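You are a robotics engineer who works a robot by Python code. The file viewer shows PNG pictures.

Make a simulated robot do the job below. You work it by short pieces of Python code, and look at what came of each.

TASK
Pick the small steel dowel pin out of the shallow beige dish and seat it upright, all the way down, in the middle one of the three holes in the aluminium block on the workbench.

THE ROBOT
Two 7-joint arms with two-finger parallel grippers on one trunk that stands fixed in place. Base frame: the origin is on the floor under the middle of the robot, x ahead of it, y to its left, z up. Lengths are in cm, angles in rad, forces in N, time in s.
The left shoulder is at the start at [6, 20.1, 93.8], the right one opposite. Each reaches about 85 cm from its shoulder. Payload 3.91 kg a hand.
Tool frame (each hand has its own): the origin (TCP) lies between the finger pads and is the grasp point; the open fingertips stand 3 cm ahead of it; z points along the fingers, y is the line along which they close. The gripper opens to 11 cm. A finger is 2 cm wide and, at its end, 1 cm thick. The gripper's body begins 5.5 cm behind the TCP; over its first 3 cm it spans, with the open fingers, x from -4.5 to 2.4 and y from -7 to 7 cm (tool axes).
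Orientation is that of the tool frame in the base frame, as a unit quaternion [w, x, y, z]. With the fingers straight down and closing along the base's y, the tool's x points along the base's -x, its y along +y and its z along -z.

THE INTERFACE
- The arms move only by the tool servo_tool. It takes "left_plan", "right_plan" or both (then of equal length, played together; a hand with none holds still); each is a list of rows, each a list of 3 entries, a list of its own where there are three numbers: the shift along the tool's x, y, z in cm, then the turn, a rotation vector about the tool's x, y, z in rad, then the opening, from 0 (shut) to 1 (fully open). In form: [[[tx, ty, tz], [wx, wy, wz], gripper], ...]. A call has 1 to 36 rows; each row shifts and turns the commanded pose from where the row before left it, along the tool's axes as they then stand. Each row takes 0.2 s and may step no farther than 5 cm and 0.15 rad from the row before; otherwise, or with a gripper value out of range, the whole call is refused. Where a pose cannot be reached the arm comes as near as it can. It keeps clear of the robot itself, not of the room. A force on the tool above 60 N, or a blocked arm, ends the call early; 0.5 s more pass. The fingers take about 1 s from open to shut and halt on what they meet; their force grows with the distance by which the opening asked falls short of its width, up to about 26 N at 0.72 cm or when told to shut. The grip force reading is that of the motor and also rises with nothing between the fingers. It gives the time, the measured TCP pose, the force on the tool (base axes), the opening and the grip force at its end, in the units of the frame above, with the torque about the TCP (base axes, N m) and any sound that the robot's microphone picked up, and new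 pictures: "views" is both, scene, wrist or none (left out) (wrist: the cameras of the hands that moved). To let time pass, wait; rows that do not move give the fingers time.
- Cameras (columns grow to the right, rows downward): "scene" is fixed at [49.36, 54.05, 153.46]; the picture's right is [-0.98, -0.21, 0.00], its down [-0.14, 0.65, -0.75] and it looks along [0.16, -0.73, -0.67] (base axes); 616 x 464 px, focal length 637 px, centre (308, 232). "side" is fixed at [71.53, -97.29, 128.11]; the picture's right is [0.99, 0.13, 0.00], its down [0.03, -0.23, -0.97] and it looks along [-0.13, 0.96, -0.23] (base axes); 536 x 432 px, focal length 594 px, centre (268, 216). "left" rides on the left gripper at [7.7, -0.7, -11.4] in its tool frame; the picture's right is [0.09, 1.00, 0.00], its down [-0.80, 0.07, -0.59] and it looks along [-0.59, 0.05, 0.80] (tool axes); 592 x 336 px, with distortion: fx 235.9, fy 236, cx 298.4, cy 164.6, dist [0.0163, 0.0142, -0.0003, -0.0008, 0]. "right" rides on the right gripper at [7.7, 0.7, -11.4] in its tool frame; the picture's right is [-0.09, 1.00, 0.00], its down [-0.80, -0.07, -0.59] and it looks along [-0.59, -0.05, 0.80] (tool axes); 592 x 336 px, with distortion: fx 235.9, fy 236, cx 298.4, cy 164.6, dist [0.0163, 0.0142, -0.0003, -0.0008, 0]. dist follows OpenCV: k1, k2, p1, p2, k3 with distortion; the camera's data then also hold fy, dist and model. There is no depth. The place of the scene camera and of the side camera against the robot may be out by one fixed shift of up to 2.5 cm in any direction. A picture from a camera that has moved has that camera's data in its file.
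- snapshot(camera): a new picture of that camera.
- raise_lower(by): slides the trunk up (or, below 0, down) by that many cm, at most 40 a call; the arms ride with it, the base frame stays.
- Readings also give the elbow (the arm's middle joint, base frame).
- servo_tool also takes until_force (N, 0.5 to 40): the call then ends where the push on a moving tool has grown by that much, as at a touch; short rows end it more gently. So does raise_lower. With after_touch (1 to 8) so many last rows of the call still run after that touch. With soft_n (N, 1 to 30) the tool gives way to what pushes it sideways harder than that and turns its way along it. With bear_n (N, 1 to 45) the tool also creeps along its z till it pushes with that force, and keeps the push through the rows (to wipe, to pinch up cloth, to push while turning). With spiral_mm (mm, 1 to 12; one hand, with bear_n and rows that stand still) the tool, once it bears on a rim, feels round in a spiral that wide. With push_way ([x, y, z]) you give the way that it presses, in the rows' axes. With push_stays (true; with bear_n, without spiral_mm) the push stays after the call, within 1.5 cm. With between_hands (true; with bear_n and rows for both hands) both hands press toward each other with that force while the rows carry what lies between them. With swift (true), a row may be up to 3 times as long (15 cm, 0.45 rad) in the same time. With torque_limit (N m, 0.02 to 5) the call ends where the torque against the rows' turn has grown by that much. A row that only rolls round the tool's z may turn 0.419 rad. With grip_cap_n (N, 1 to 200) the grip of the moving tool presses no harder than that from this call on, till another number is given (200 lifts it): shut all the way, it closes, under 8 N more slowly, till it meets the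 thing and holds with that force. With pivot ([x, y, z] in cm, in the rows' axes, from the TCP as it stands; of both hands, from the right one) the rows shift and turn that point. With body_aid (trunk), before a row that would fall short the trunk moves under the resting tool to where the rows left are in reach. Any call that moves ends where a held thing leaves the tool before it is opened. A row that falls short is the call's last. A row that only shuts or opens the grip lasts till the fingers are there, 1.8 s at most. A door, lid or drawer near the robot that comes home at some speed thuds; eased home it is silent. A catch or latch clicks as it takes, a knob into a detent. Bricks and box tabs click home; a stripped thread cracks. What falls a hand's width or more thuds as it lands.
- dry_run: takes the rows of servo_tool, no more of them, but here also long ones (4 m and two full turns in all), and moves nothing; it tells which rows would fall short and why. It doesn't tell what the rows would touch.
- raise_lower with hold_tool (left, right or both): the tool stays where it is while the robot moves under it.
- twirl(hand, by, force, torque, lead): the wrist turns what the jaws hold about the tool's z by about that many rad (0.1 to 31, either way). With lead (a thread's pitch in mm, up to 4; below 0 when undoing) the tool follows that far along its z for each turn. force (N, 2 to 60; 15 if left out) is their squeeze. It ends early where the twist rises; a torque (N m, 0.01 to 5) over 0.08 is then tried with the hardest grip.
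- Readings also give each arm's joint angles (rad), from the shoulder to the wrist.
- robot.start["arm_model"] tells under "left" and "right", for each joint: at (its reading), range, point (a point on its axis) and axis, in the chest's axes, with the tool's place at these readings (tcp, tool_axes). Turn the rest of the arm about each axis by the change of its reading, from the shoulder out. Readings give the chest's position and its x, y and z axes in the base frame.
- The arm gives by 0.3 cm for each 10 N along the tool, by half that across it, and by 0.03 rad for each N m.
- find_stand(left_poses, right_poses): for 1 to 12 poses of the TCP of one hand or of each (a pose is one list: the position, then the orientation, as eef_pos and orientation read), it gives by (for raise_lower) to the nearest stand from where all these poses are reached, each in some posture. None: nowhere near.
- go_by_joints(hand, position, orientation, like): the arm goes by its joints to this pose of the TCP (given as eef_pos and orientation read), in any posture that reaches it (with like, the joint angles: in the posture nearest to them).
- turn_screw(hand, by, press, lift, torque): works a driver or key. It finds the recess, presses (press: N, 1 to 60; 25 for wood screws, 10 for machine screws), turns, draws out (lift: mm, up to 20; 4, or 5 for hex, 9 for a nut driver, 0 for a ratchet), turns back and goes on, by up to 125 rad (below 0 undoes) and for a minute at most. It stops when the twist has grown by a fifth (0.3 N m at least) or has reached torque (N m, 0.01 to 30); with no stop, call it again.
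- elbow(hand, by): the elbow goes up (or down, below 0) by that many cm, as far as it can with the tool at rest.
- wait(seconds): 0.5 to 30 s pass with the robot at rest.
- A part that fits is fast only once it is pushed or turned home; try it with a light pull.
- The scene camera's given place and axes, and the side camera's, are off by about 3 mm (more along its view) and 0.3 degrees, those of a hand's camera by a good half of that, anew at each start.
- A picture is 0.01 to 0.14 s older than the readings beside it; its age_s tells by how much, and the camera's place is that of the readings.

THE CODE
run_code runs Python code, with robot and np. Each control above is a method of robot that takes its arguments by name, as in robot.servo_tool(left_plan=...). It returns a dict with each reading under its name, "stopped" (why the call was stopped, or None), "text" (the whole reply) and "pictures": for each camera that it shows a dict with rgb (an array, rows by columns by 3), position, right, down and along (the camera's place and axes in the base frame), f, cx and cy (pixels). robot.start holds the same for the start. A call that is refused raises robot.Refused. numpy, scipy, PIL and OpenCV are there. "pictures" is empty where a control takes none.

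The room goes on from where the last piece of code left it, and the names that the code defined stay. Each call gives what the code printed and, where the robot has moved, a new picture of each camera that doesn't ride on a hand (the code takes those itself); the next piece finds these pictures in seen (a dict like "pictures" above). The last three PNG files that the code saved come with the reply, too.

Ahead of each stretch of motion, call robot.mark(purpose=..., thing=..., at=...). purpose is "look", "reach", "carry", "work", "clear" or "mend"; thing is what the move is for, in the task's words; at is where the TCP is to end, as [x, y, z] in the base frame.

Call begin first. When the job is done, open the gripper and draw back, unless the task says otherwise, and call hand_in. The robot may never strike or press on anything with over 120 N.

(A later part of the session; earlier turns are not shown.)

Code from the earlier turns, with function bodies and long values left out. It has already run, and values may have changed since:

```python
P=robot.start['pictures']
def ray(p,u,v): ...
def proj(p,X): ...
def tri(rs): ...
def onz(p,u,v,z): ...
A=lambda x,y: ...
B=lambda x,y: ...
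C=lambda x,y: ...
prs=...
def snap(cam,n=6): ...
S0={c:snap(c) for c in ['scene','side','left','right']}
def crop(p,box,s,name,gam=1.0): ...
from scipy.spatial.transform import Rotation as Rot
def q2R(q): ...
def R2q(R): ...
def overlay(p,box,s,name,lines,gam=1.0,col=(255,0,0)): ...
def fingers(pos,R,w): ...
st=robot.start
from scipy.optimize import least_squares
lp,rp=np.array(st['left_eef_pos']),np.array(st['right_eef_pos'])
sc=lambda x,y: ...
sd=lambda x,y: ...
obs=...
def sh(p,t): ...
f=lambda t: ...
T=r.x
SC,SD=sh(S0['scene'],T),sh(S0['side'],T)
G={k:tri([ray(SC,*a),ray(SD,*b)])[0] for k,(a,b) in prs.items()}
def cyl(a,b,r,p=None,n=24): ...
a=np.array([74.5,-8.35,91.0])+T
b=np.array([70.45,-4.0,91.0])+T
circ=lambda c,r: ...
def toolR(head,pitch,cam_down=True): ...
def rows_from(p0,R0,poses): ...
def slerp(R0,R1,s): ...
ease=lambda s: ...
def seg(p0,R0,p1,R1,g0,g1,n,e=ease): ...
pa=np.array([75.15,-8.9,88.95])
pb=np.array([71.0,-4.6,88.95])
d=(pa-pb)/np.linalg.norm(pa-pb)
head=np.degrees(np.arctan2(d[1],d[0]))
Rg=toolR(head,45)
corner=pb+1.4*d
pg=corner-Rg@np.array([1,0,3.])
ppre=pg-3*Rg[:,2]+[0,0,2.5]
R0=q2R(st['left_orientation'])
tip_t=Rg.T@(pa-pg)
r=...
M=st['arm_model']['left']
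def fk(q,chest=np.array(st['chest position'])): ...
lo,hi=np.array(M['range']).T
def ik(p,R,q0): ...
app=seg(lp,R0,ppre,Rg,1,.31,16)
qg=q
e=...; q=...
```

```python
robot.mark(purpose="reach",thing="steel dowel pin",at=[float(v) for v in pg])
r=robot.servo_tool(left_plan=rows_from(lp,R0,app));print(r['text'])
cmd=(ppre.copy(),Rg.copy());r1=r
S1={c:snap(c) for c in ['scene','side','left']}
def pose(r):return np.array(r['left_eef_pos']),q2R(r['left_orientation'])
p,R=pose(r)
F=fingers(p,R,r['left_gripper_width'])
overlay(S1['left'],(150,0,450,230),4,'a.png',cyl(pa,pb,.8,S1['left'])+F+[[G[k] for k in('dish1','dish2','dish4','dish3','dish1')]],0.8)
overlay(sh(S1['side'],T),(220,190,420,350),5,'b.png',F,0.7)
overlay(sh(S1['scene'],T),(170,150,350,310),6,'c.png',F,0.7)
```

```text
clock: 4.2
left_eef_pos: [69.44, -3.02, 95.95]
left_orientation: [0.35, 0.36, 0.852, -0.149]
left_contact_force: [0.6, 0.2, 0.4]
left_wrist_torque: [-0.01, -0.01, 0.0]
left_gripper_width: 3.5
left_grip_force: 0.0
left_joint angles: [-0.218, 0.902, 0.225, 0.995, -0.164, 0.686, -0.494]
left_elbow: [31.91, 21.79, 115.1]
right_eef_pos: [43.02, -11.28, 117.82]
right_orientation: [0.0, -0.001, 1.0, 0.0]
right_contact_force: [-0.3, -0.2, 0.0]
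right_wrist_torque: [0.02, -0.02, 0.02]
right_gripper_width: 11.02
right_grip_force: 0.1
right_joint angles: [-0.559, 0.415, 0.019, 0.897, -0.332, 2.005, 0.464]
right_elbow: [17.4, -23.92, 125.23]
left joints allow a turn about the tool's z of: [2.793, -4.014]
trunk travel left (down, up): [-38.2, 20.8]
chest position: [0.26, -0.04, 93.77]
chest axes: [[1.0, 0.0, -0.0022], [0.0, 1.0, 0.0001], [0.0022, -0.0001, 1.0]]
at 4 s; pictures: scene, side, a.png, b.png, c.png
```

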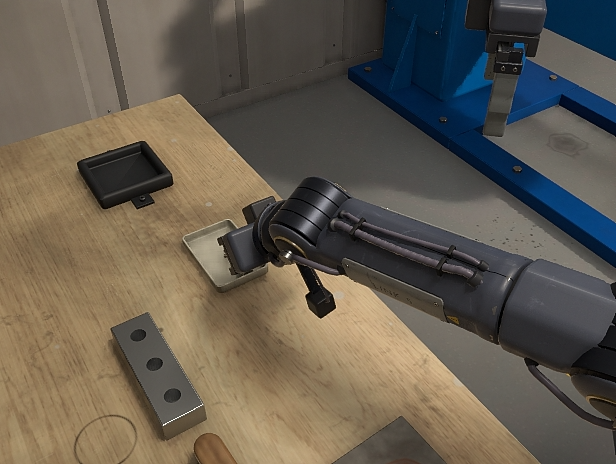

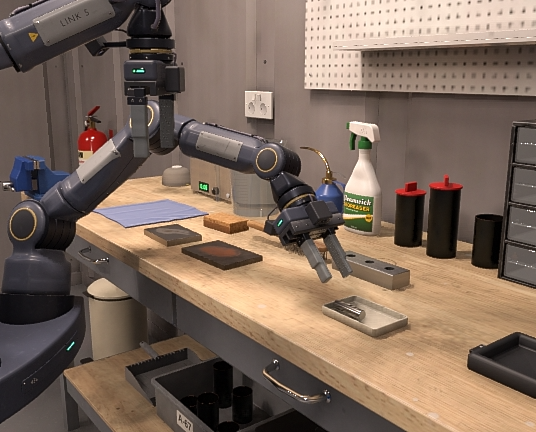

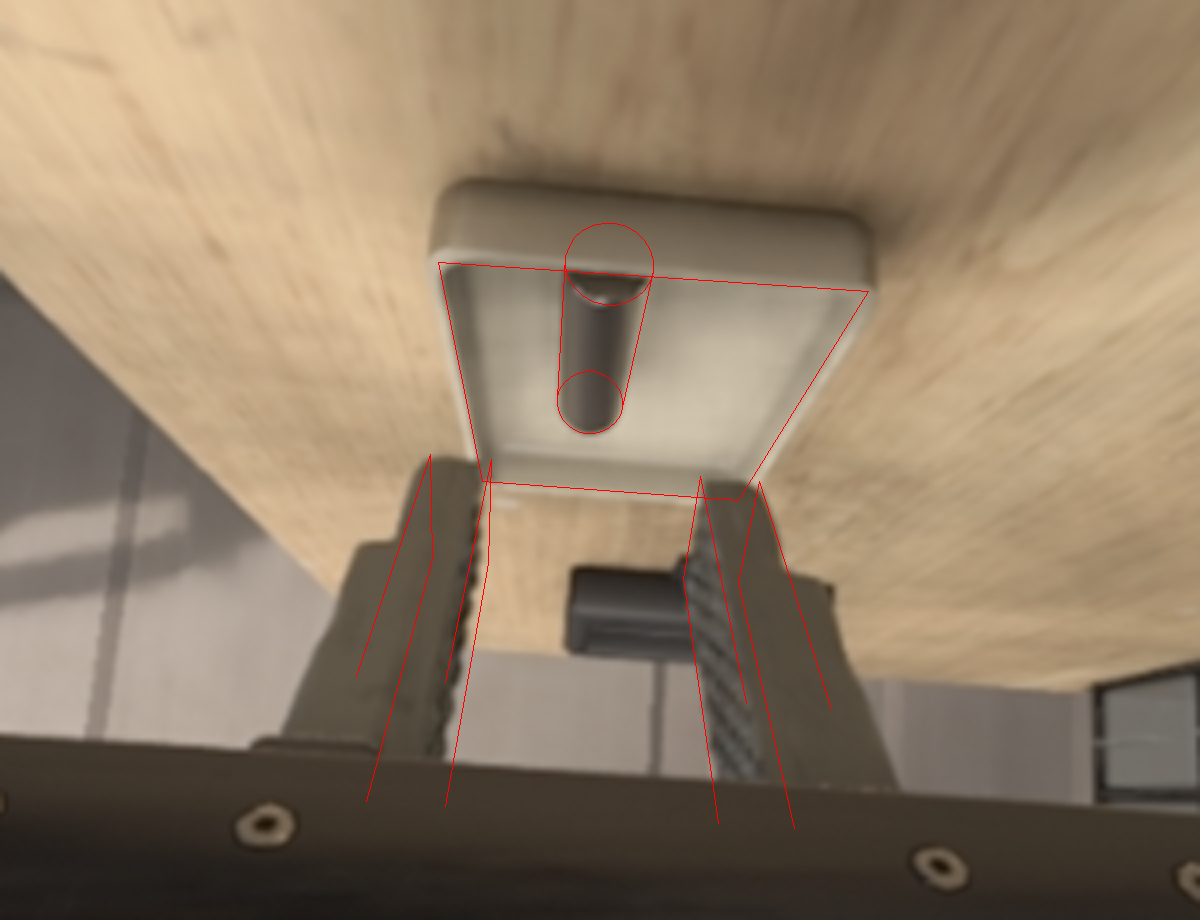

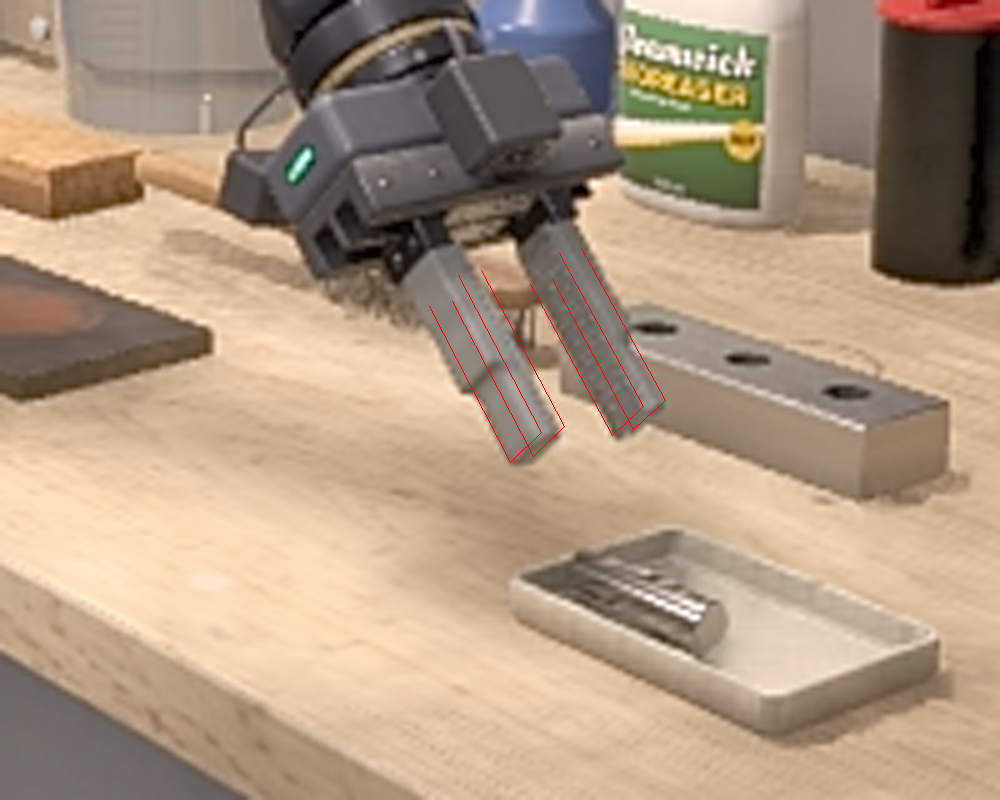

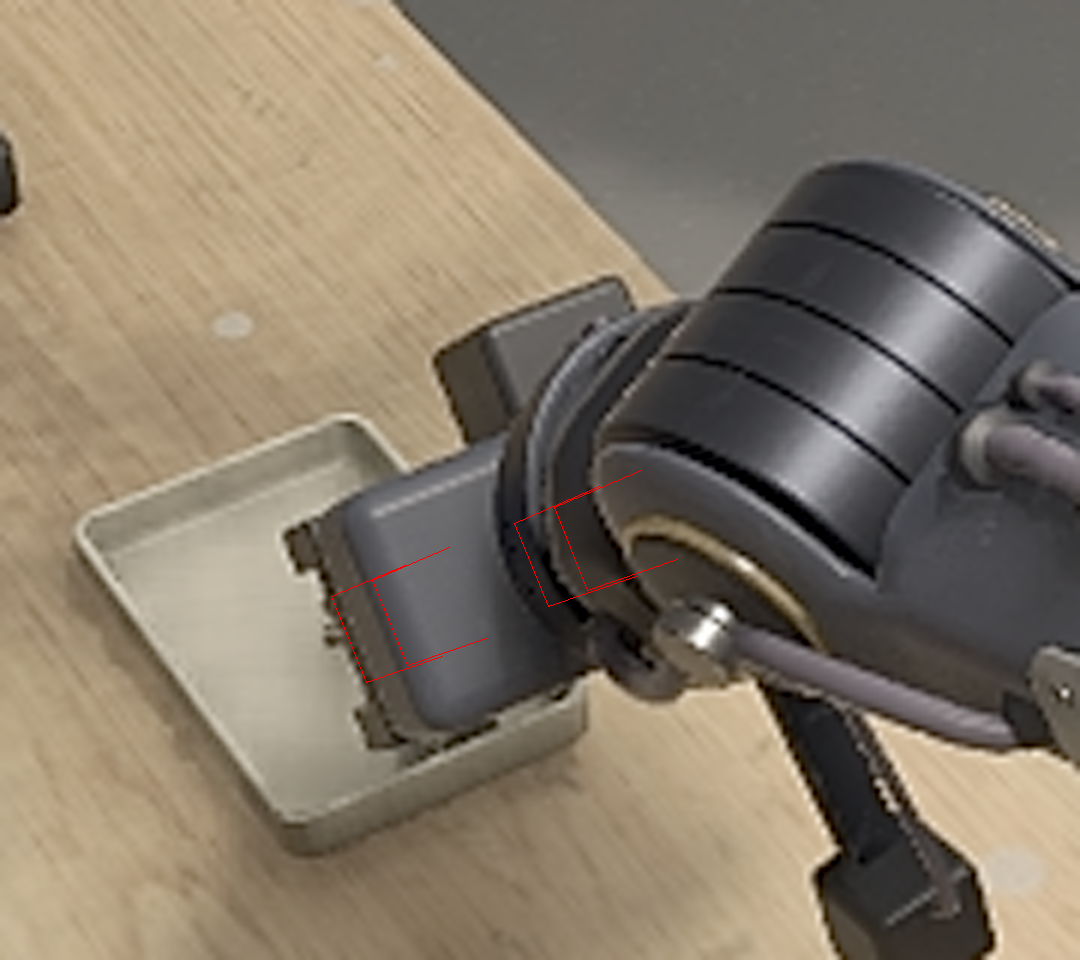

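```python
H=S1['left']
crop(H,(250,35,380,135),9,'a.png',0.8)
overlay(H,(275,55,330,115),16,'b.png',cyl(pa,pb,.8,H),0.8)
Hc=lambda x,y:(150+x/4-.5,y/4-.5)
for k,uv in {'dish3':Hc(440,258),'dish4':Hc(868,288),'dish1':Hc(482,482),'dish2':Hc(738,503)}.items():
    print(k,tri([ray(H,*uv),ray(SC,*prs[k][0]),ray(SD,*prs[k][1])]),tri([ray(H,*uv),ray(SD,*prs[k][1])]))
overlay(sh(S1['side'],T),(305,250,415,345),10,'c.png',F+cyl(pa,pb,.8,SD),0.7)
print(H['position'],R.T@(H['position']-p))
```

```text
dish3 (array([68.698, -6.557, 89.324]), [0.04, 0.12, 0.1]) (array([68.626, -6.494, 89.307]), [0.03, 0.03])
dish4 (array([73.914, -1.012, 89.318]), [0.03, 0.16, 0.14]) (array([73.804, -0.981, 89.308]), [0.04, 0.04])
dish1 (array([ 76.79, -14.73,  89.34]), [0.02, 0.24, 0.24]) (array([ 76.642, -14.684,  89.318]), [0.12, 0.12])
dish2 (array([82.143, -9.246, 89.37 ]), [0.05, 0.09, 0.13]) (array([82.08 , -9.25 , 89.368]), [0.08, 0.08])
[59.5   6.33 98.68] [  7.768  -0.626 -11.53 ]
at 4 s; pictures: a.png, b.png, c.png
```

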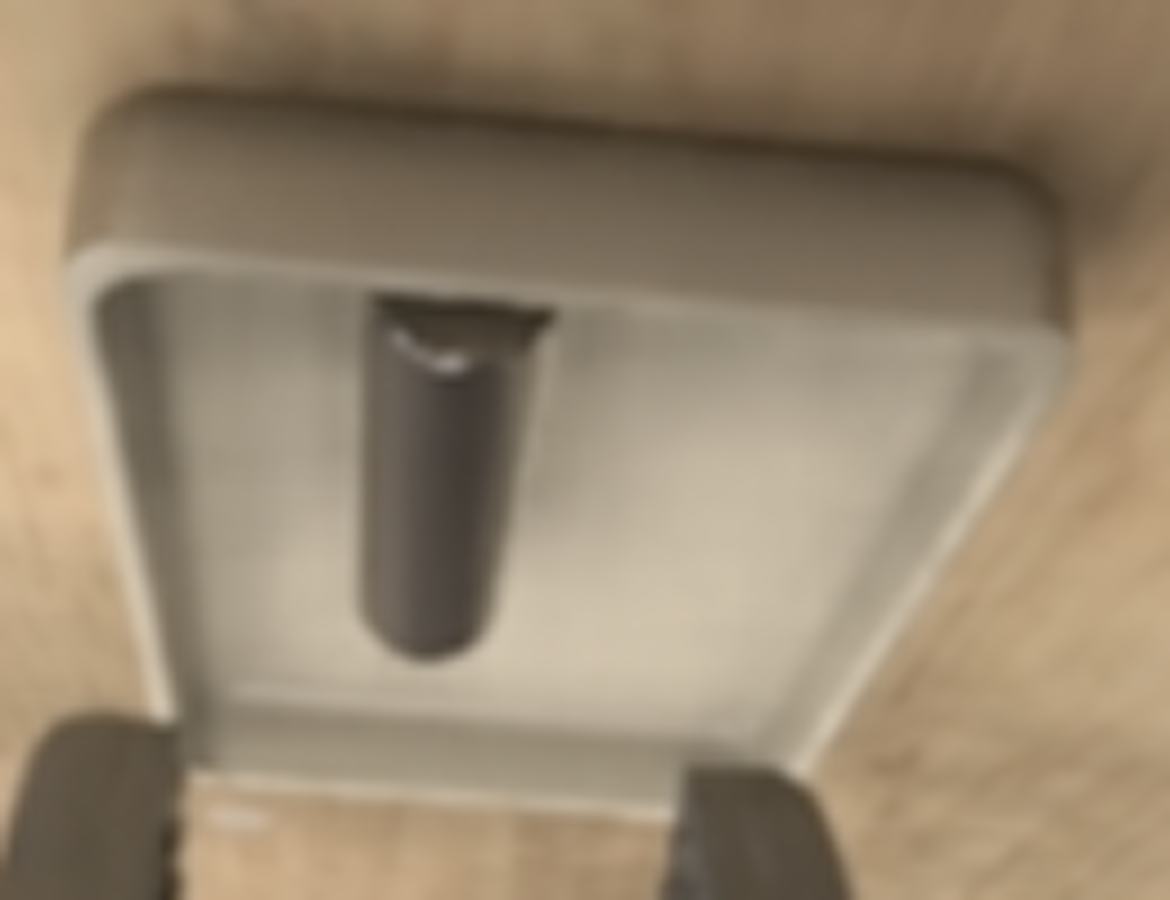

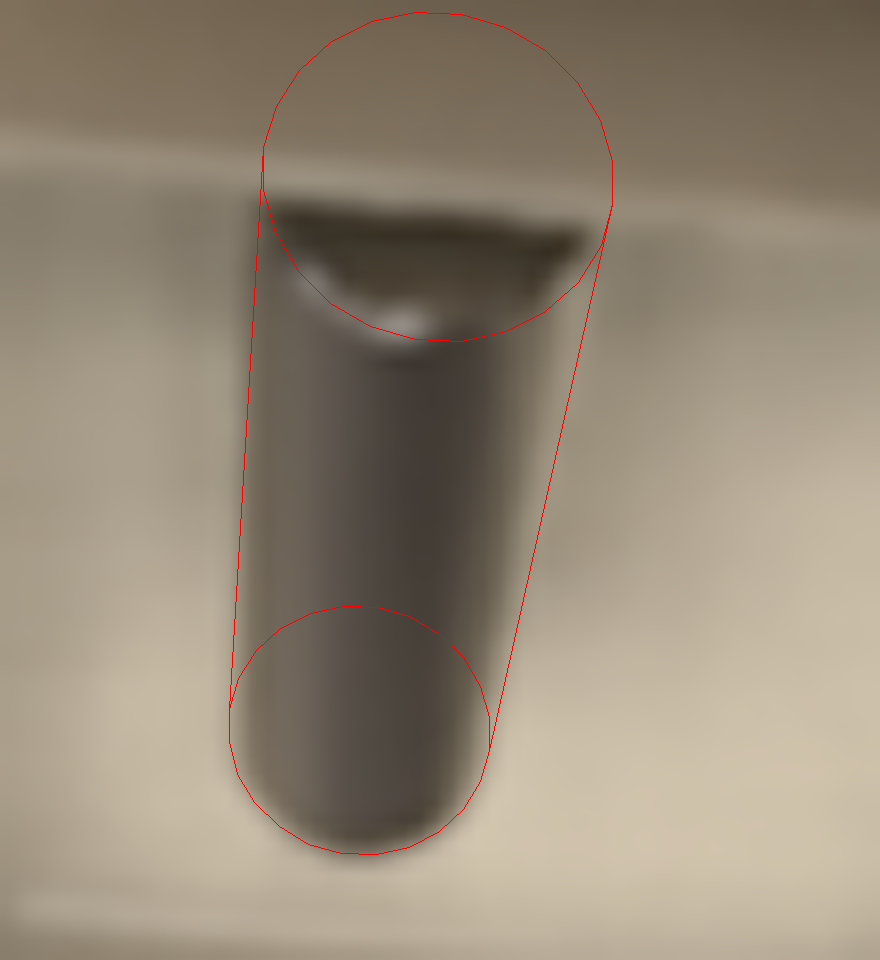

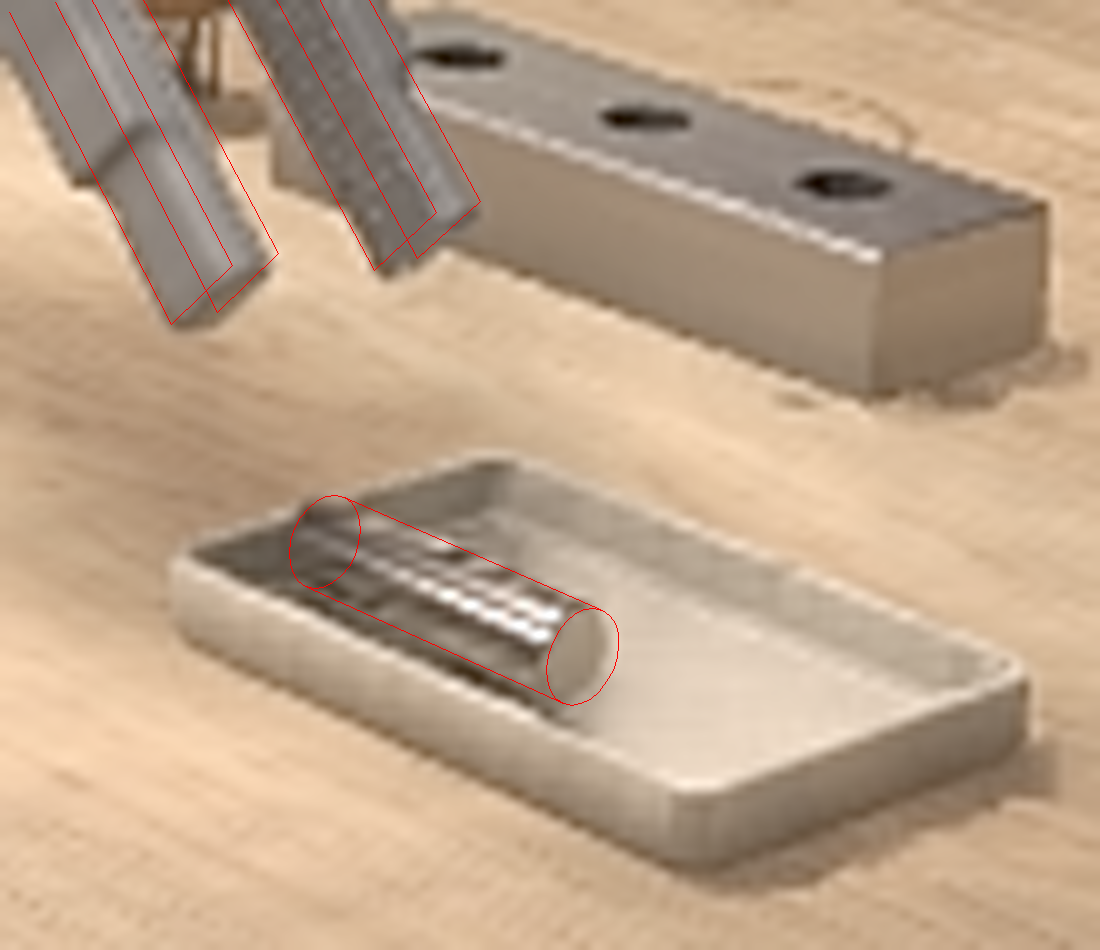

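```python
pb=np.array([70.95,-4.65,88.97]);pa=np.array([75.15,-8.89,88.97])
d=(pa-pb)/np.linalg.norm(pa-pb);head=np.degrees(np.arctan2(d[1],d[0]))
rim=onz(H,275+430/16-.5,55+203/16-.5,89.35);print('rim rel pin end',(rim-pb)@d,head)
Rg=toolR(head,45)
corner=pb+1.4*d;corner[2]=88.33
pg=corner-Rg@np.array([1,0,3.])
p,R=pose(r1)
assert 1.4-(rim-pb)@d>1.35
r=robot.servo_tool(left_plan=rows_from(p,R,seg(p,R,pg,Rg,.31,.31,12)),until_force=3);print(pg,r['text']);r2=r
S2={c:snap(c) for c in ['side','left']}
p,R=pose(r);F=fingers(p,R,r['left_gripper_width'])
overlay(S2['left'],(200,60,400,210),6,'a.png',cyl(pa,pb,.8,S2['left'])+F,0.7)
overlay(sh(S2['side'],T),(305,260,415,345),10,'b.png',F,0.7)
```

```text
rim rel pin end -0.4383555820509926 -45.27154194568451
[70.94  -4.64  91.158] clock: 7.0
left_eef_pos: [70.57, -4.3, 92.35]
left_orientation: [0.355, 0.356, 0.851, -0.148]
left_contact_force: [0.0, -1.5, 1.3]
left_wrist_torque: [0.0, 0.0, 0.02]
left_gripper_width: 3.5
left_grip_force: 0.1
left_joint angles: [-0.216, 0.981, 0.222, 0.977, -0.169, 0.616, -0.501]
left_elbow: [33.44, 20.81, 113.6]
right_eef_pos: [43.04, -11.29, 117.81]
right_orientation: [0.0, -0.001, 1.0, 0.0]
right_contact_force: [-0.6, -0.1, 0.4]
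right_wrist_torque: [0.02, -0.02, -0.03]
right_gripper_width: 11.02
right_grip_force: 0.0
right_joint angles: [-0.559, 0.415, 0.019, 0.897, -0.332, 2.005, 0.464]
right_elbow: [17.4, -23.92, 125.23]
left joints allow a turn about the tool's z of: [2.793, -4.014]
trunk travel left (down, up): [-38.2, 20.8]
chest position: [0.27, -0.05, 93.76]
chest axes: [[1.0, 0.0, -0.0023], [0.0, 1.0, 0.0002], [0.0023, -0.0002, 1.0]]
stopped in row 10 (left hand): the force on the tool changed by as much as was asked; the commanded pose now lies on the row's line, as far along as the tool got
at 7 s; pictures: scene, side, a.png, b.png
```

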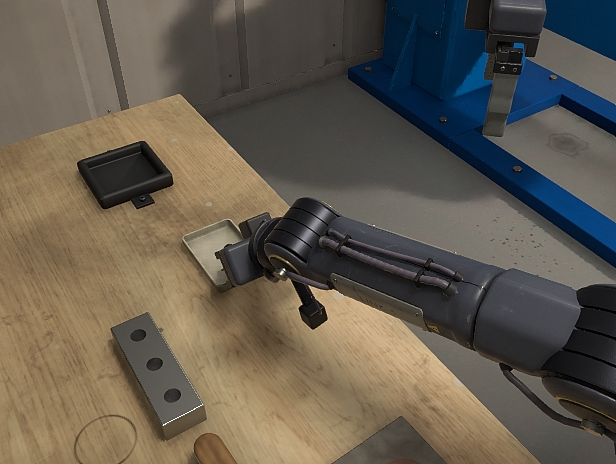

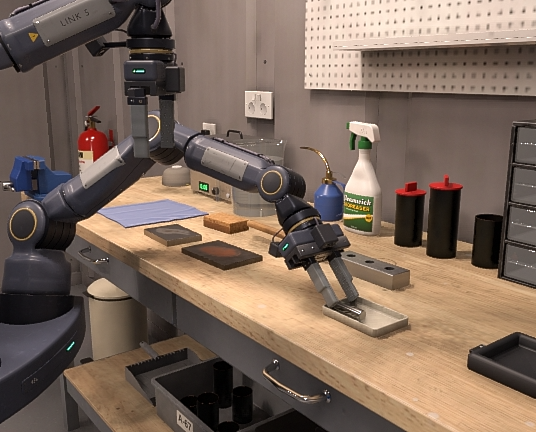

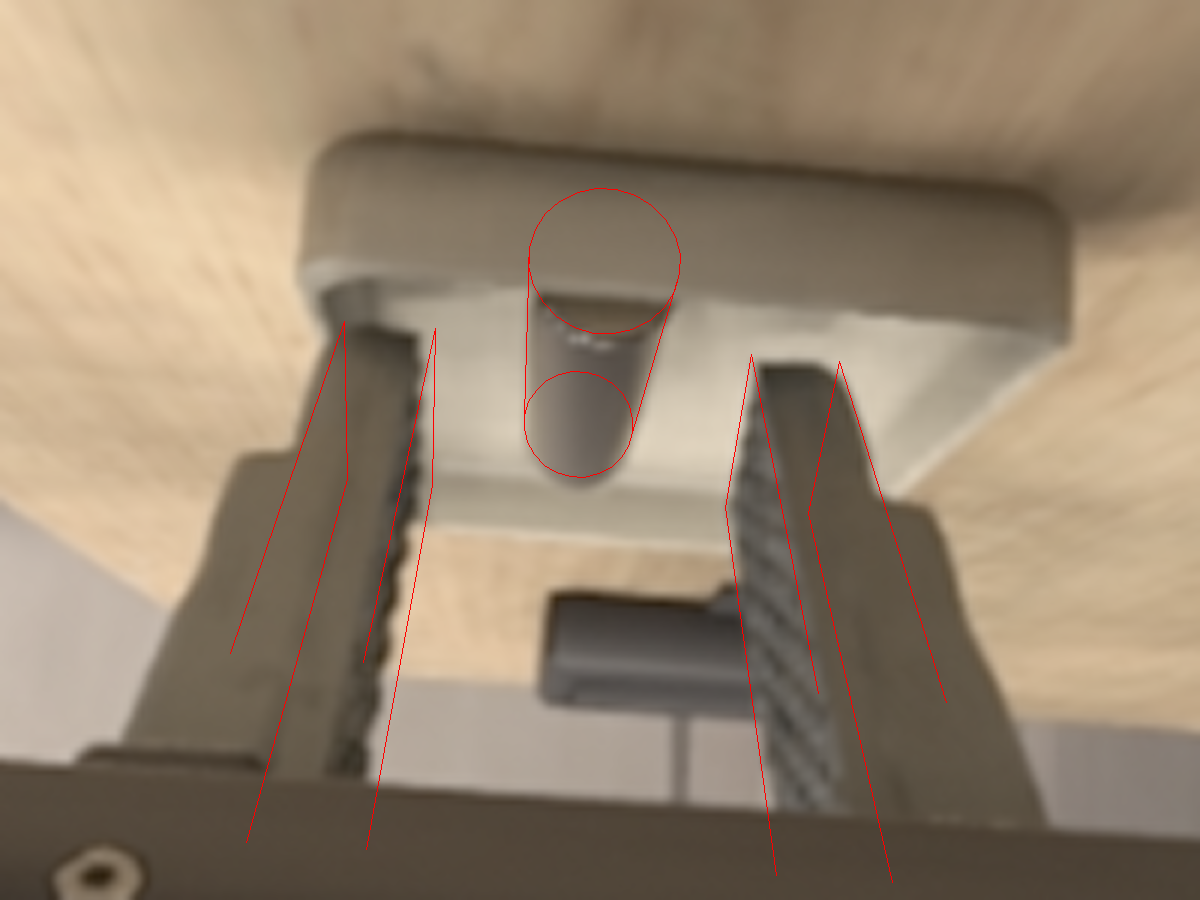

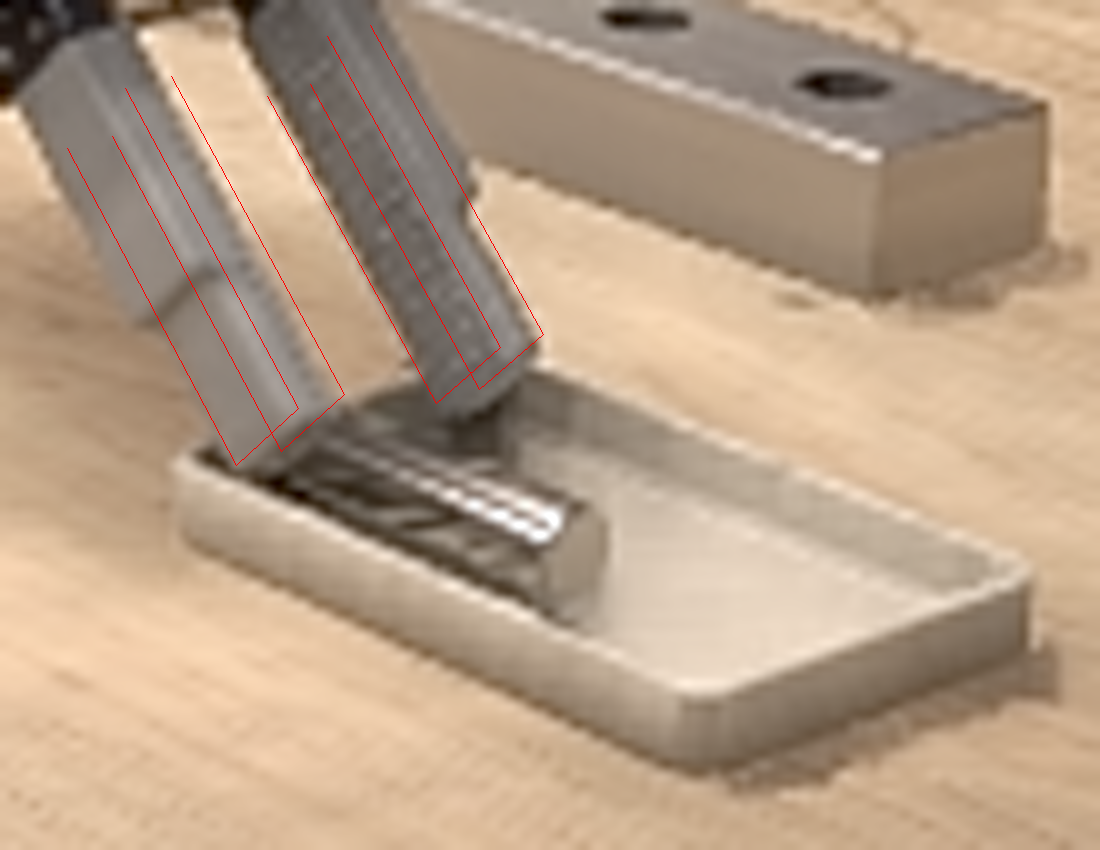

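```python
r=robot.snapshot(camera='side');print(r.keys(),r['text'])
p,R=pose(r2)
for sg in(1,-1):
    for y in (1.75,2.75):
        c=p+R@np.array([1,sg*y,3]);print(c,(c-pb)@d,(c-pb)@Rg[:,1])
print('dish3 lateral',(G['dish3']-pb)@Rg[:,1],'cam',S2['left']['position'])
df=dict(S2['side']);df['rgb']=128+2*(S2['side']['rgb']-S0['side']['rgb'])
crop(df,(305,260,415,345),9,'a.png')
df=dict(SC);df['rgb']=128+2*(snap('scene')['rgb']-S0['scene']['rgb'])
crop(df,(170,205,290,305),8,'b.png')
crop(S2['side'],(60,100,420,350),3,'c.png',0.7)
```

```text
dict_keys(['stopped', 'text', 'taken', 'pictures']) taken
[72.82  -4.085 89.53 ] 0.9146484633177798 1.7260379875224536
[73.532 -3.383 89.531] 0.9165678093405596 2.726035771479456
[70.329 -6.543 89.527] 0.9079307522380669 -1.7739542563270403
[69.617 -7.246 89.526] 0.9060114062152967 -2.773952040284032
dish3 lateral -2.957436058235008 cam [60.62  5.   94.97]
at 7 s; pictures: a.png, b.png, c.png
```

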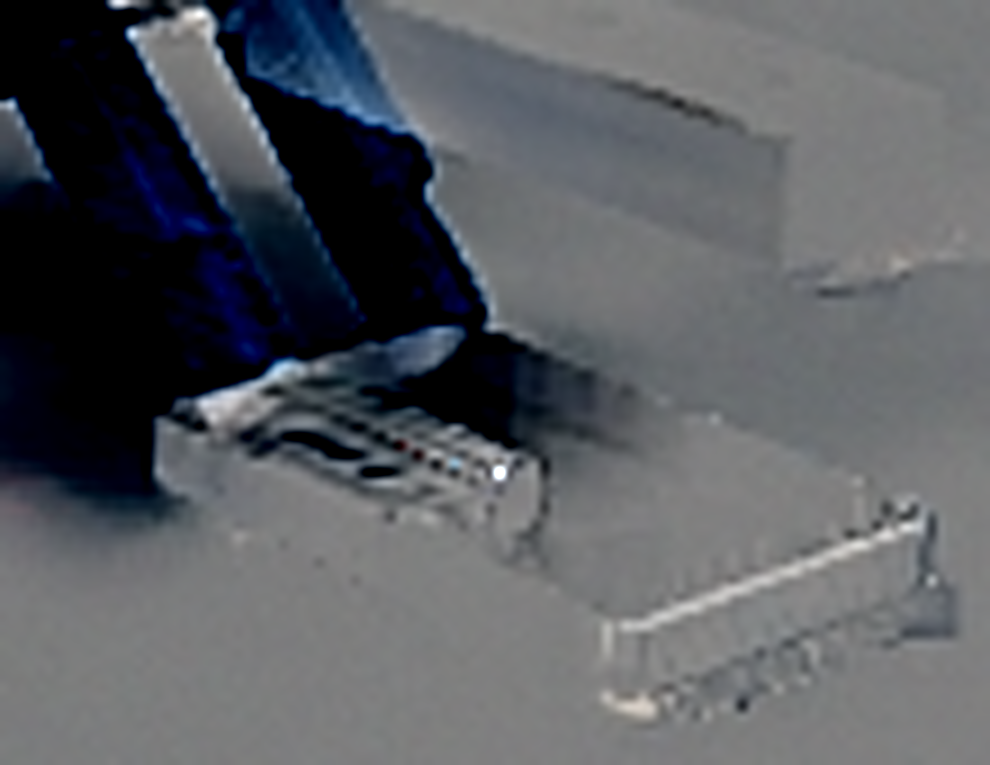

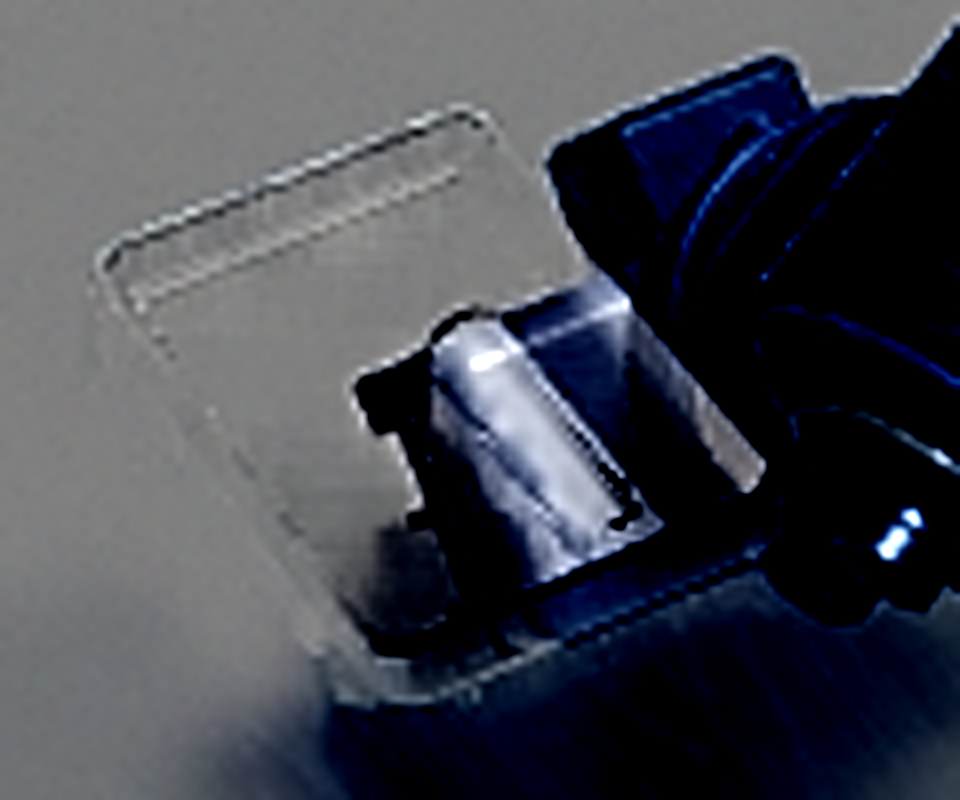

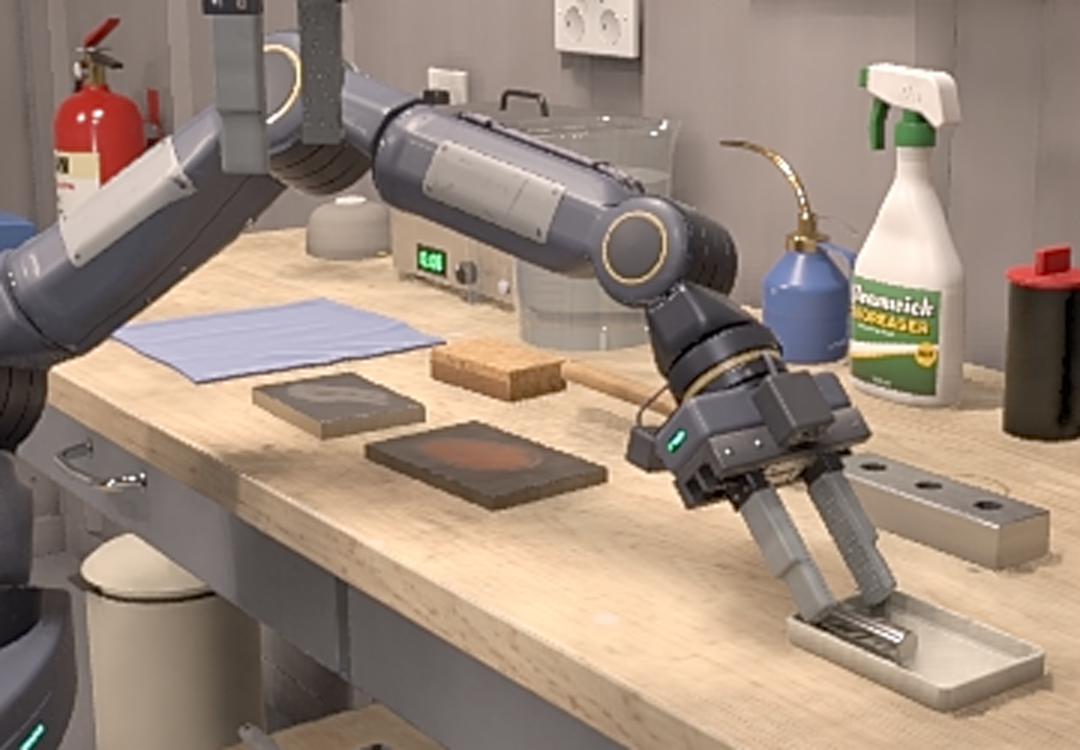

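```python
for uv in [(92,310),(125,500),(168,700)]:
    w=onz(H,250+uv[0]/9-.5,35+uv[1]/9-.5,89.35);print('wall inner',(w-pb)@Rg[:,1],(w-pb)@d)
pa=pa+0.05*d;pb=pb+0.05*d
corner=pb+1.35*d;corner[2]=88.42
pg=corner-Rg@np.array([1,0,3.])
p,R=pose(r2)
robot.mark(purpose="reach",thing="steel dowel pin",at=[float(v) for v in pg])
rows=[[[0,0,0],[0,0,0],.22]]+rows_from(p,Rg,seg(p,Rg,pg,Rg,.22,.22,5))
r=robot.servo_tool(left_plan=rows,until_force=4);print(pg,r['text']);r3=r
S3={c:snap(c) for c in ['side','left']}
p,R=pose(r);F=fingers(p,R,r['left_gripper_width'])
overlay(S3['left'],(200,60,400,210),6,'a.png',cyl(pa,pb,.8,S3['left'])+F,0.7)
overlay(sh(S3['side'],T),(305,260,415,345),10,'b.png',F,0.7)
```

```text
wall inner -2.970681901067305 0.28113597182324307
wall inner -3.017210833368763 3.606377114323242
wall inner -2.9877949294262818 8.819047235808991
[70.94  -4.64  91.248] clock: 8.9
left_eef_pos: [71.03, -4.64, 91.14]
left_orientation: [0.354, 0.357, 0.851, -0.149]
left_contact_force: [0.9, 0.5, -0.2]
left_wrist_torque: [0.03, 0.0, 0.01]
left_gripper_width: 2.41
left_grip_force: 0.0
left_joint angles: [-0.213, 1.011, 0.222, 0.958, -0.169, 0.607, -0.508]
left_elbow: [34.16, 20.82, 112.86]
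right_eef_pos: [43.04, -11.29, 117.82]
right_orientation: [0.0, -0.001, 1.0, 0.0]
right_contact_force: [0.7, -0.7, 0.5]
right_wrist_torque: [0.02, 0.02, 0.01]
right_gripper_width: 11.02
right_grip_force: 0.2
right_joint angles: [-0.559, 0.415, 0.019, 0.897, -0.332, 2.004, 0.464]
right_elbow: [17.39, -24.1, 124.94]
left joints allow a turn about the tool's z of: [2.793, -4.014]
trunk travel left (down, up): [-38.2, 20.8]
chest position: [0.28, -0.05, 93.77]
chest axes: [[1.0, 0.0, -0.0024], [0.0, 1.0, 0.0002], [0.0024, -0.0002, 1.0]]
at 9 s; pictures: scene, side, a.png, b.png
```

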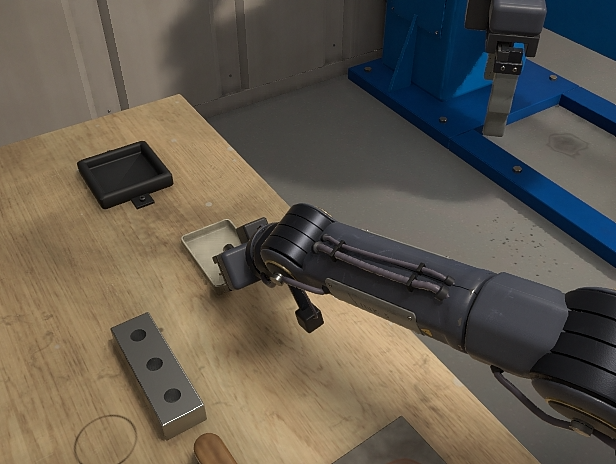

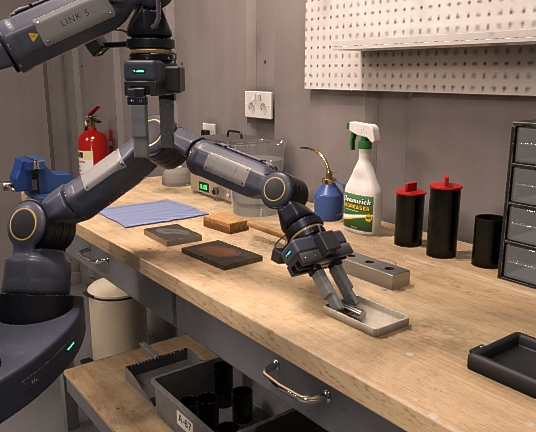

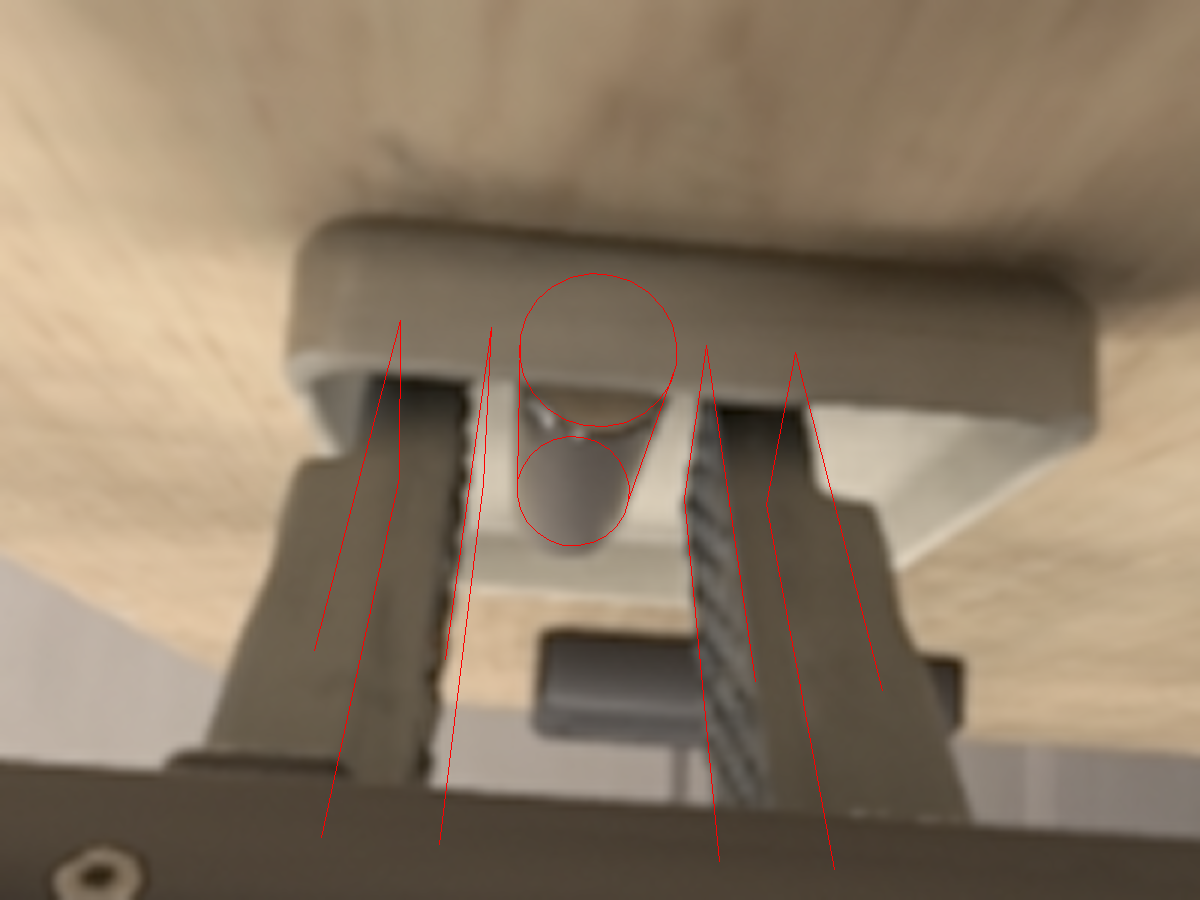

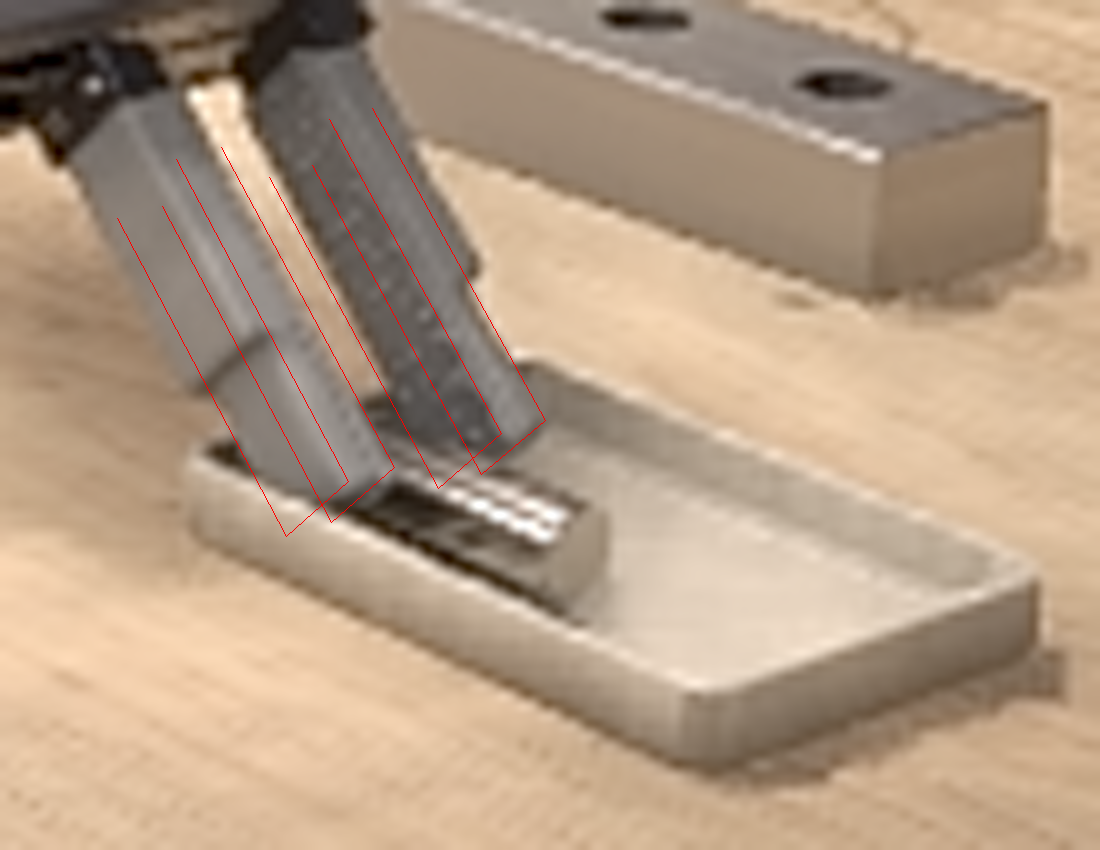

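```python
r=robot.servo_tool(left_plan=[[[0,0,0],[0,0,0],0]]);print(r['text']);r4=r
S4={c:snap(c) for c in ['side','left']}
p,R=pose(r);F=fingers(p,R,r['left_gripper_width'])
overlay(S4['left'],(200,60,400,210),6,'a.png',cyl(pa,pb,.8,S4['left'])+F,0.7)
overlay(sh(S4['side'],T),(305,260,415,345),10,'b.png',cyl(pa,pb,.8,SD),0.7)
```

```text
clock: 9.6
left_eef_pos: [71.0, -4.64, 91.19]
left_orientation: [0.354, 0.357, 0.851, -0.149]
left_contact_force: [-0.2, 0.1, -0.4]
left_mean force: [-0.23, 0.07, 0.11]
left_wrist_torque: [0.06, 0.01, 0.01]
left_gripper_width: 1.5
left_grip_force: 26.7
left_joint angles: [-0.215, 1.009, 0.22, 0.963, -0.169, 0.606, -0.504]
left_elbow: [33.89, 20.44, 112.97]
right_eef_pos: [43.03, -11.29, 117.82]
right_orientation: [0.0, -0.001, 1.0, 0.0]
right_contact_force: [0.0, 0.2, 0.7]
right_mean force: [0.22, 0.28, -0.1]
right_wrist_torque: [0.01, 0.03, -0.02]
right_gripper_width: 11.02
right_grip_force: 0.0
right_joint angles: [-0.559, 0.415, 0.019, 0.897, -0.332, 2.005, 0.464]
right_elbow: [17.39, -24.1, 124.94]
left joints allow a turn about the tool's z of: [2.793, -4.014]
trunk travel left (down, up): [-38.2, 20.8]
chest position: [0.27, -0.05, 93.77]
chest axes: [[1.0, 0.0, -0.0024], [0.0, 1.0, 0.0002], [0.0024, -0.0002, 1.0]]
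at 10 s; pictures: scene, side, a.png, b.png
```

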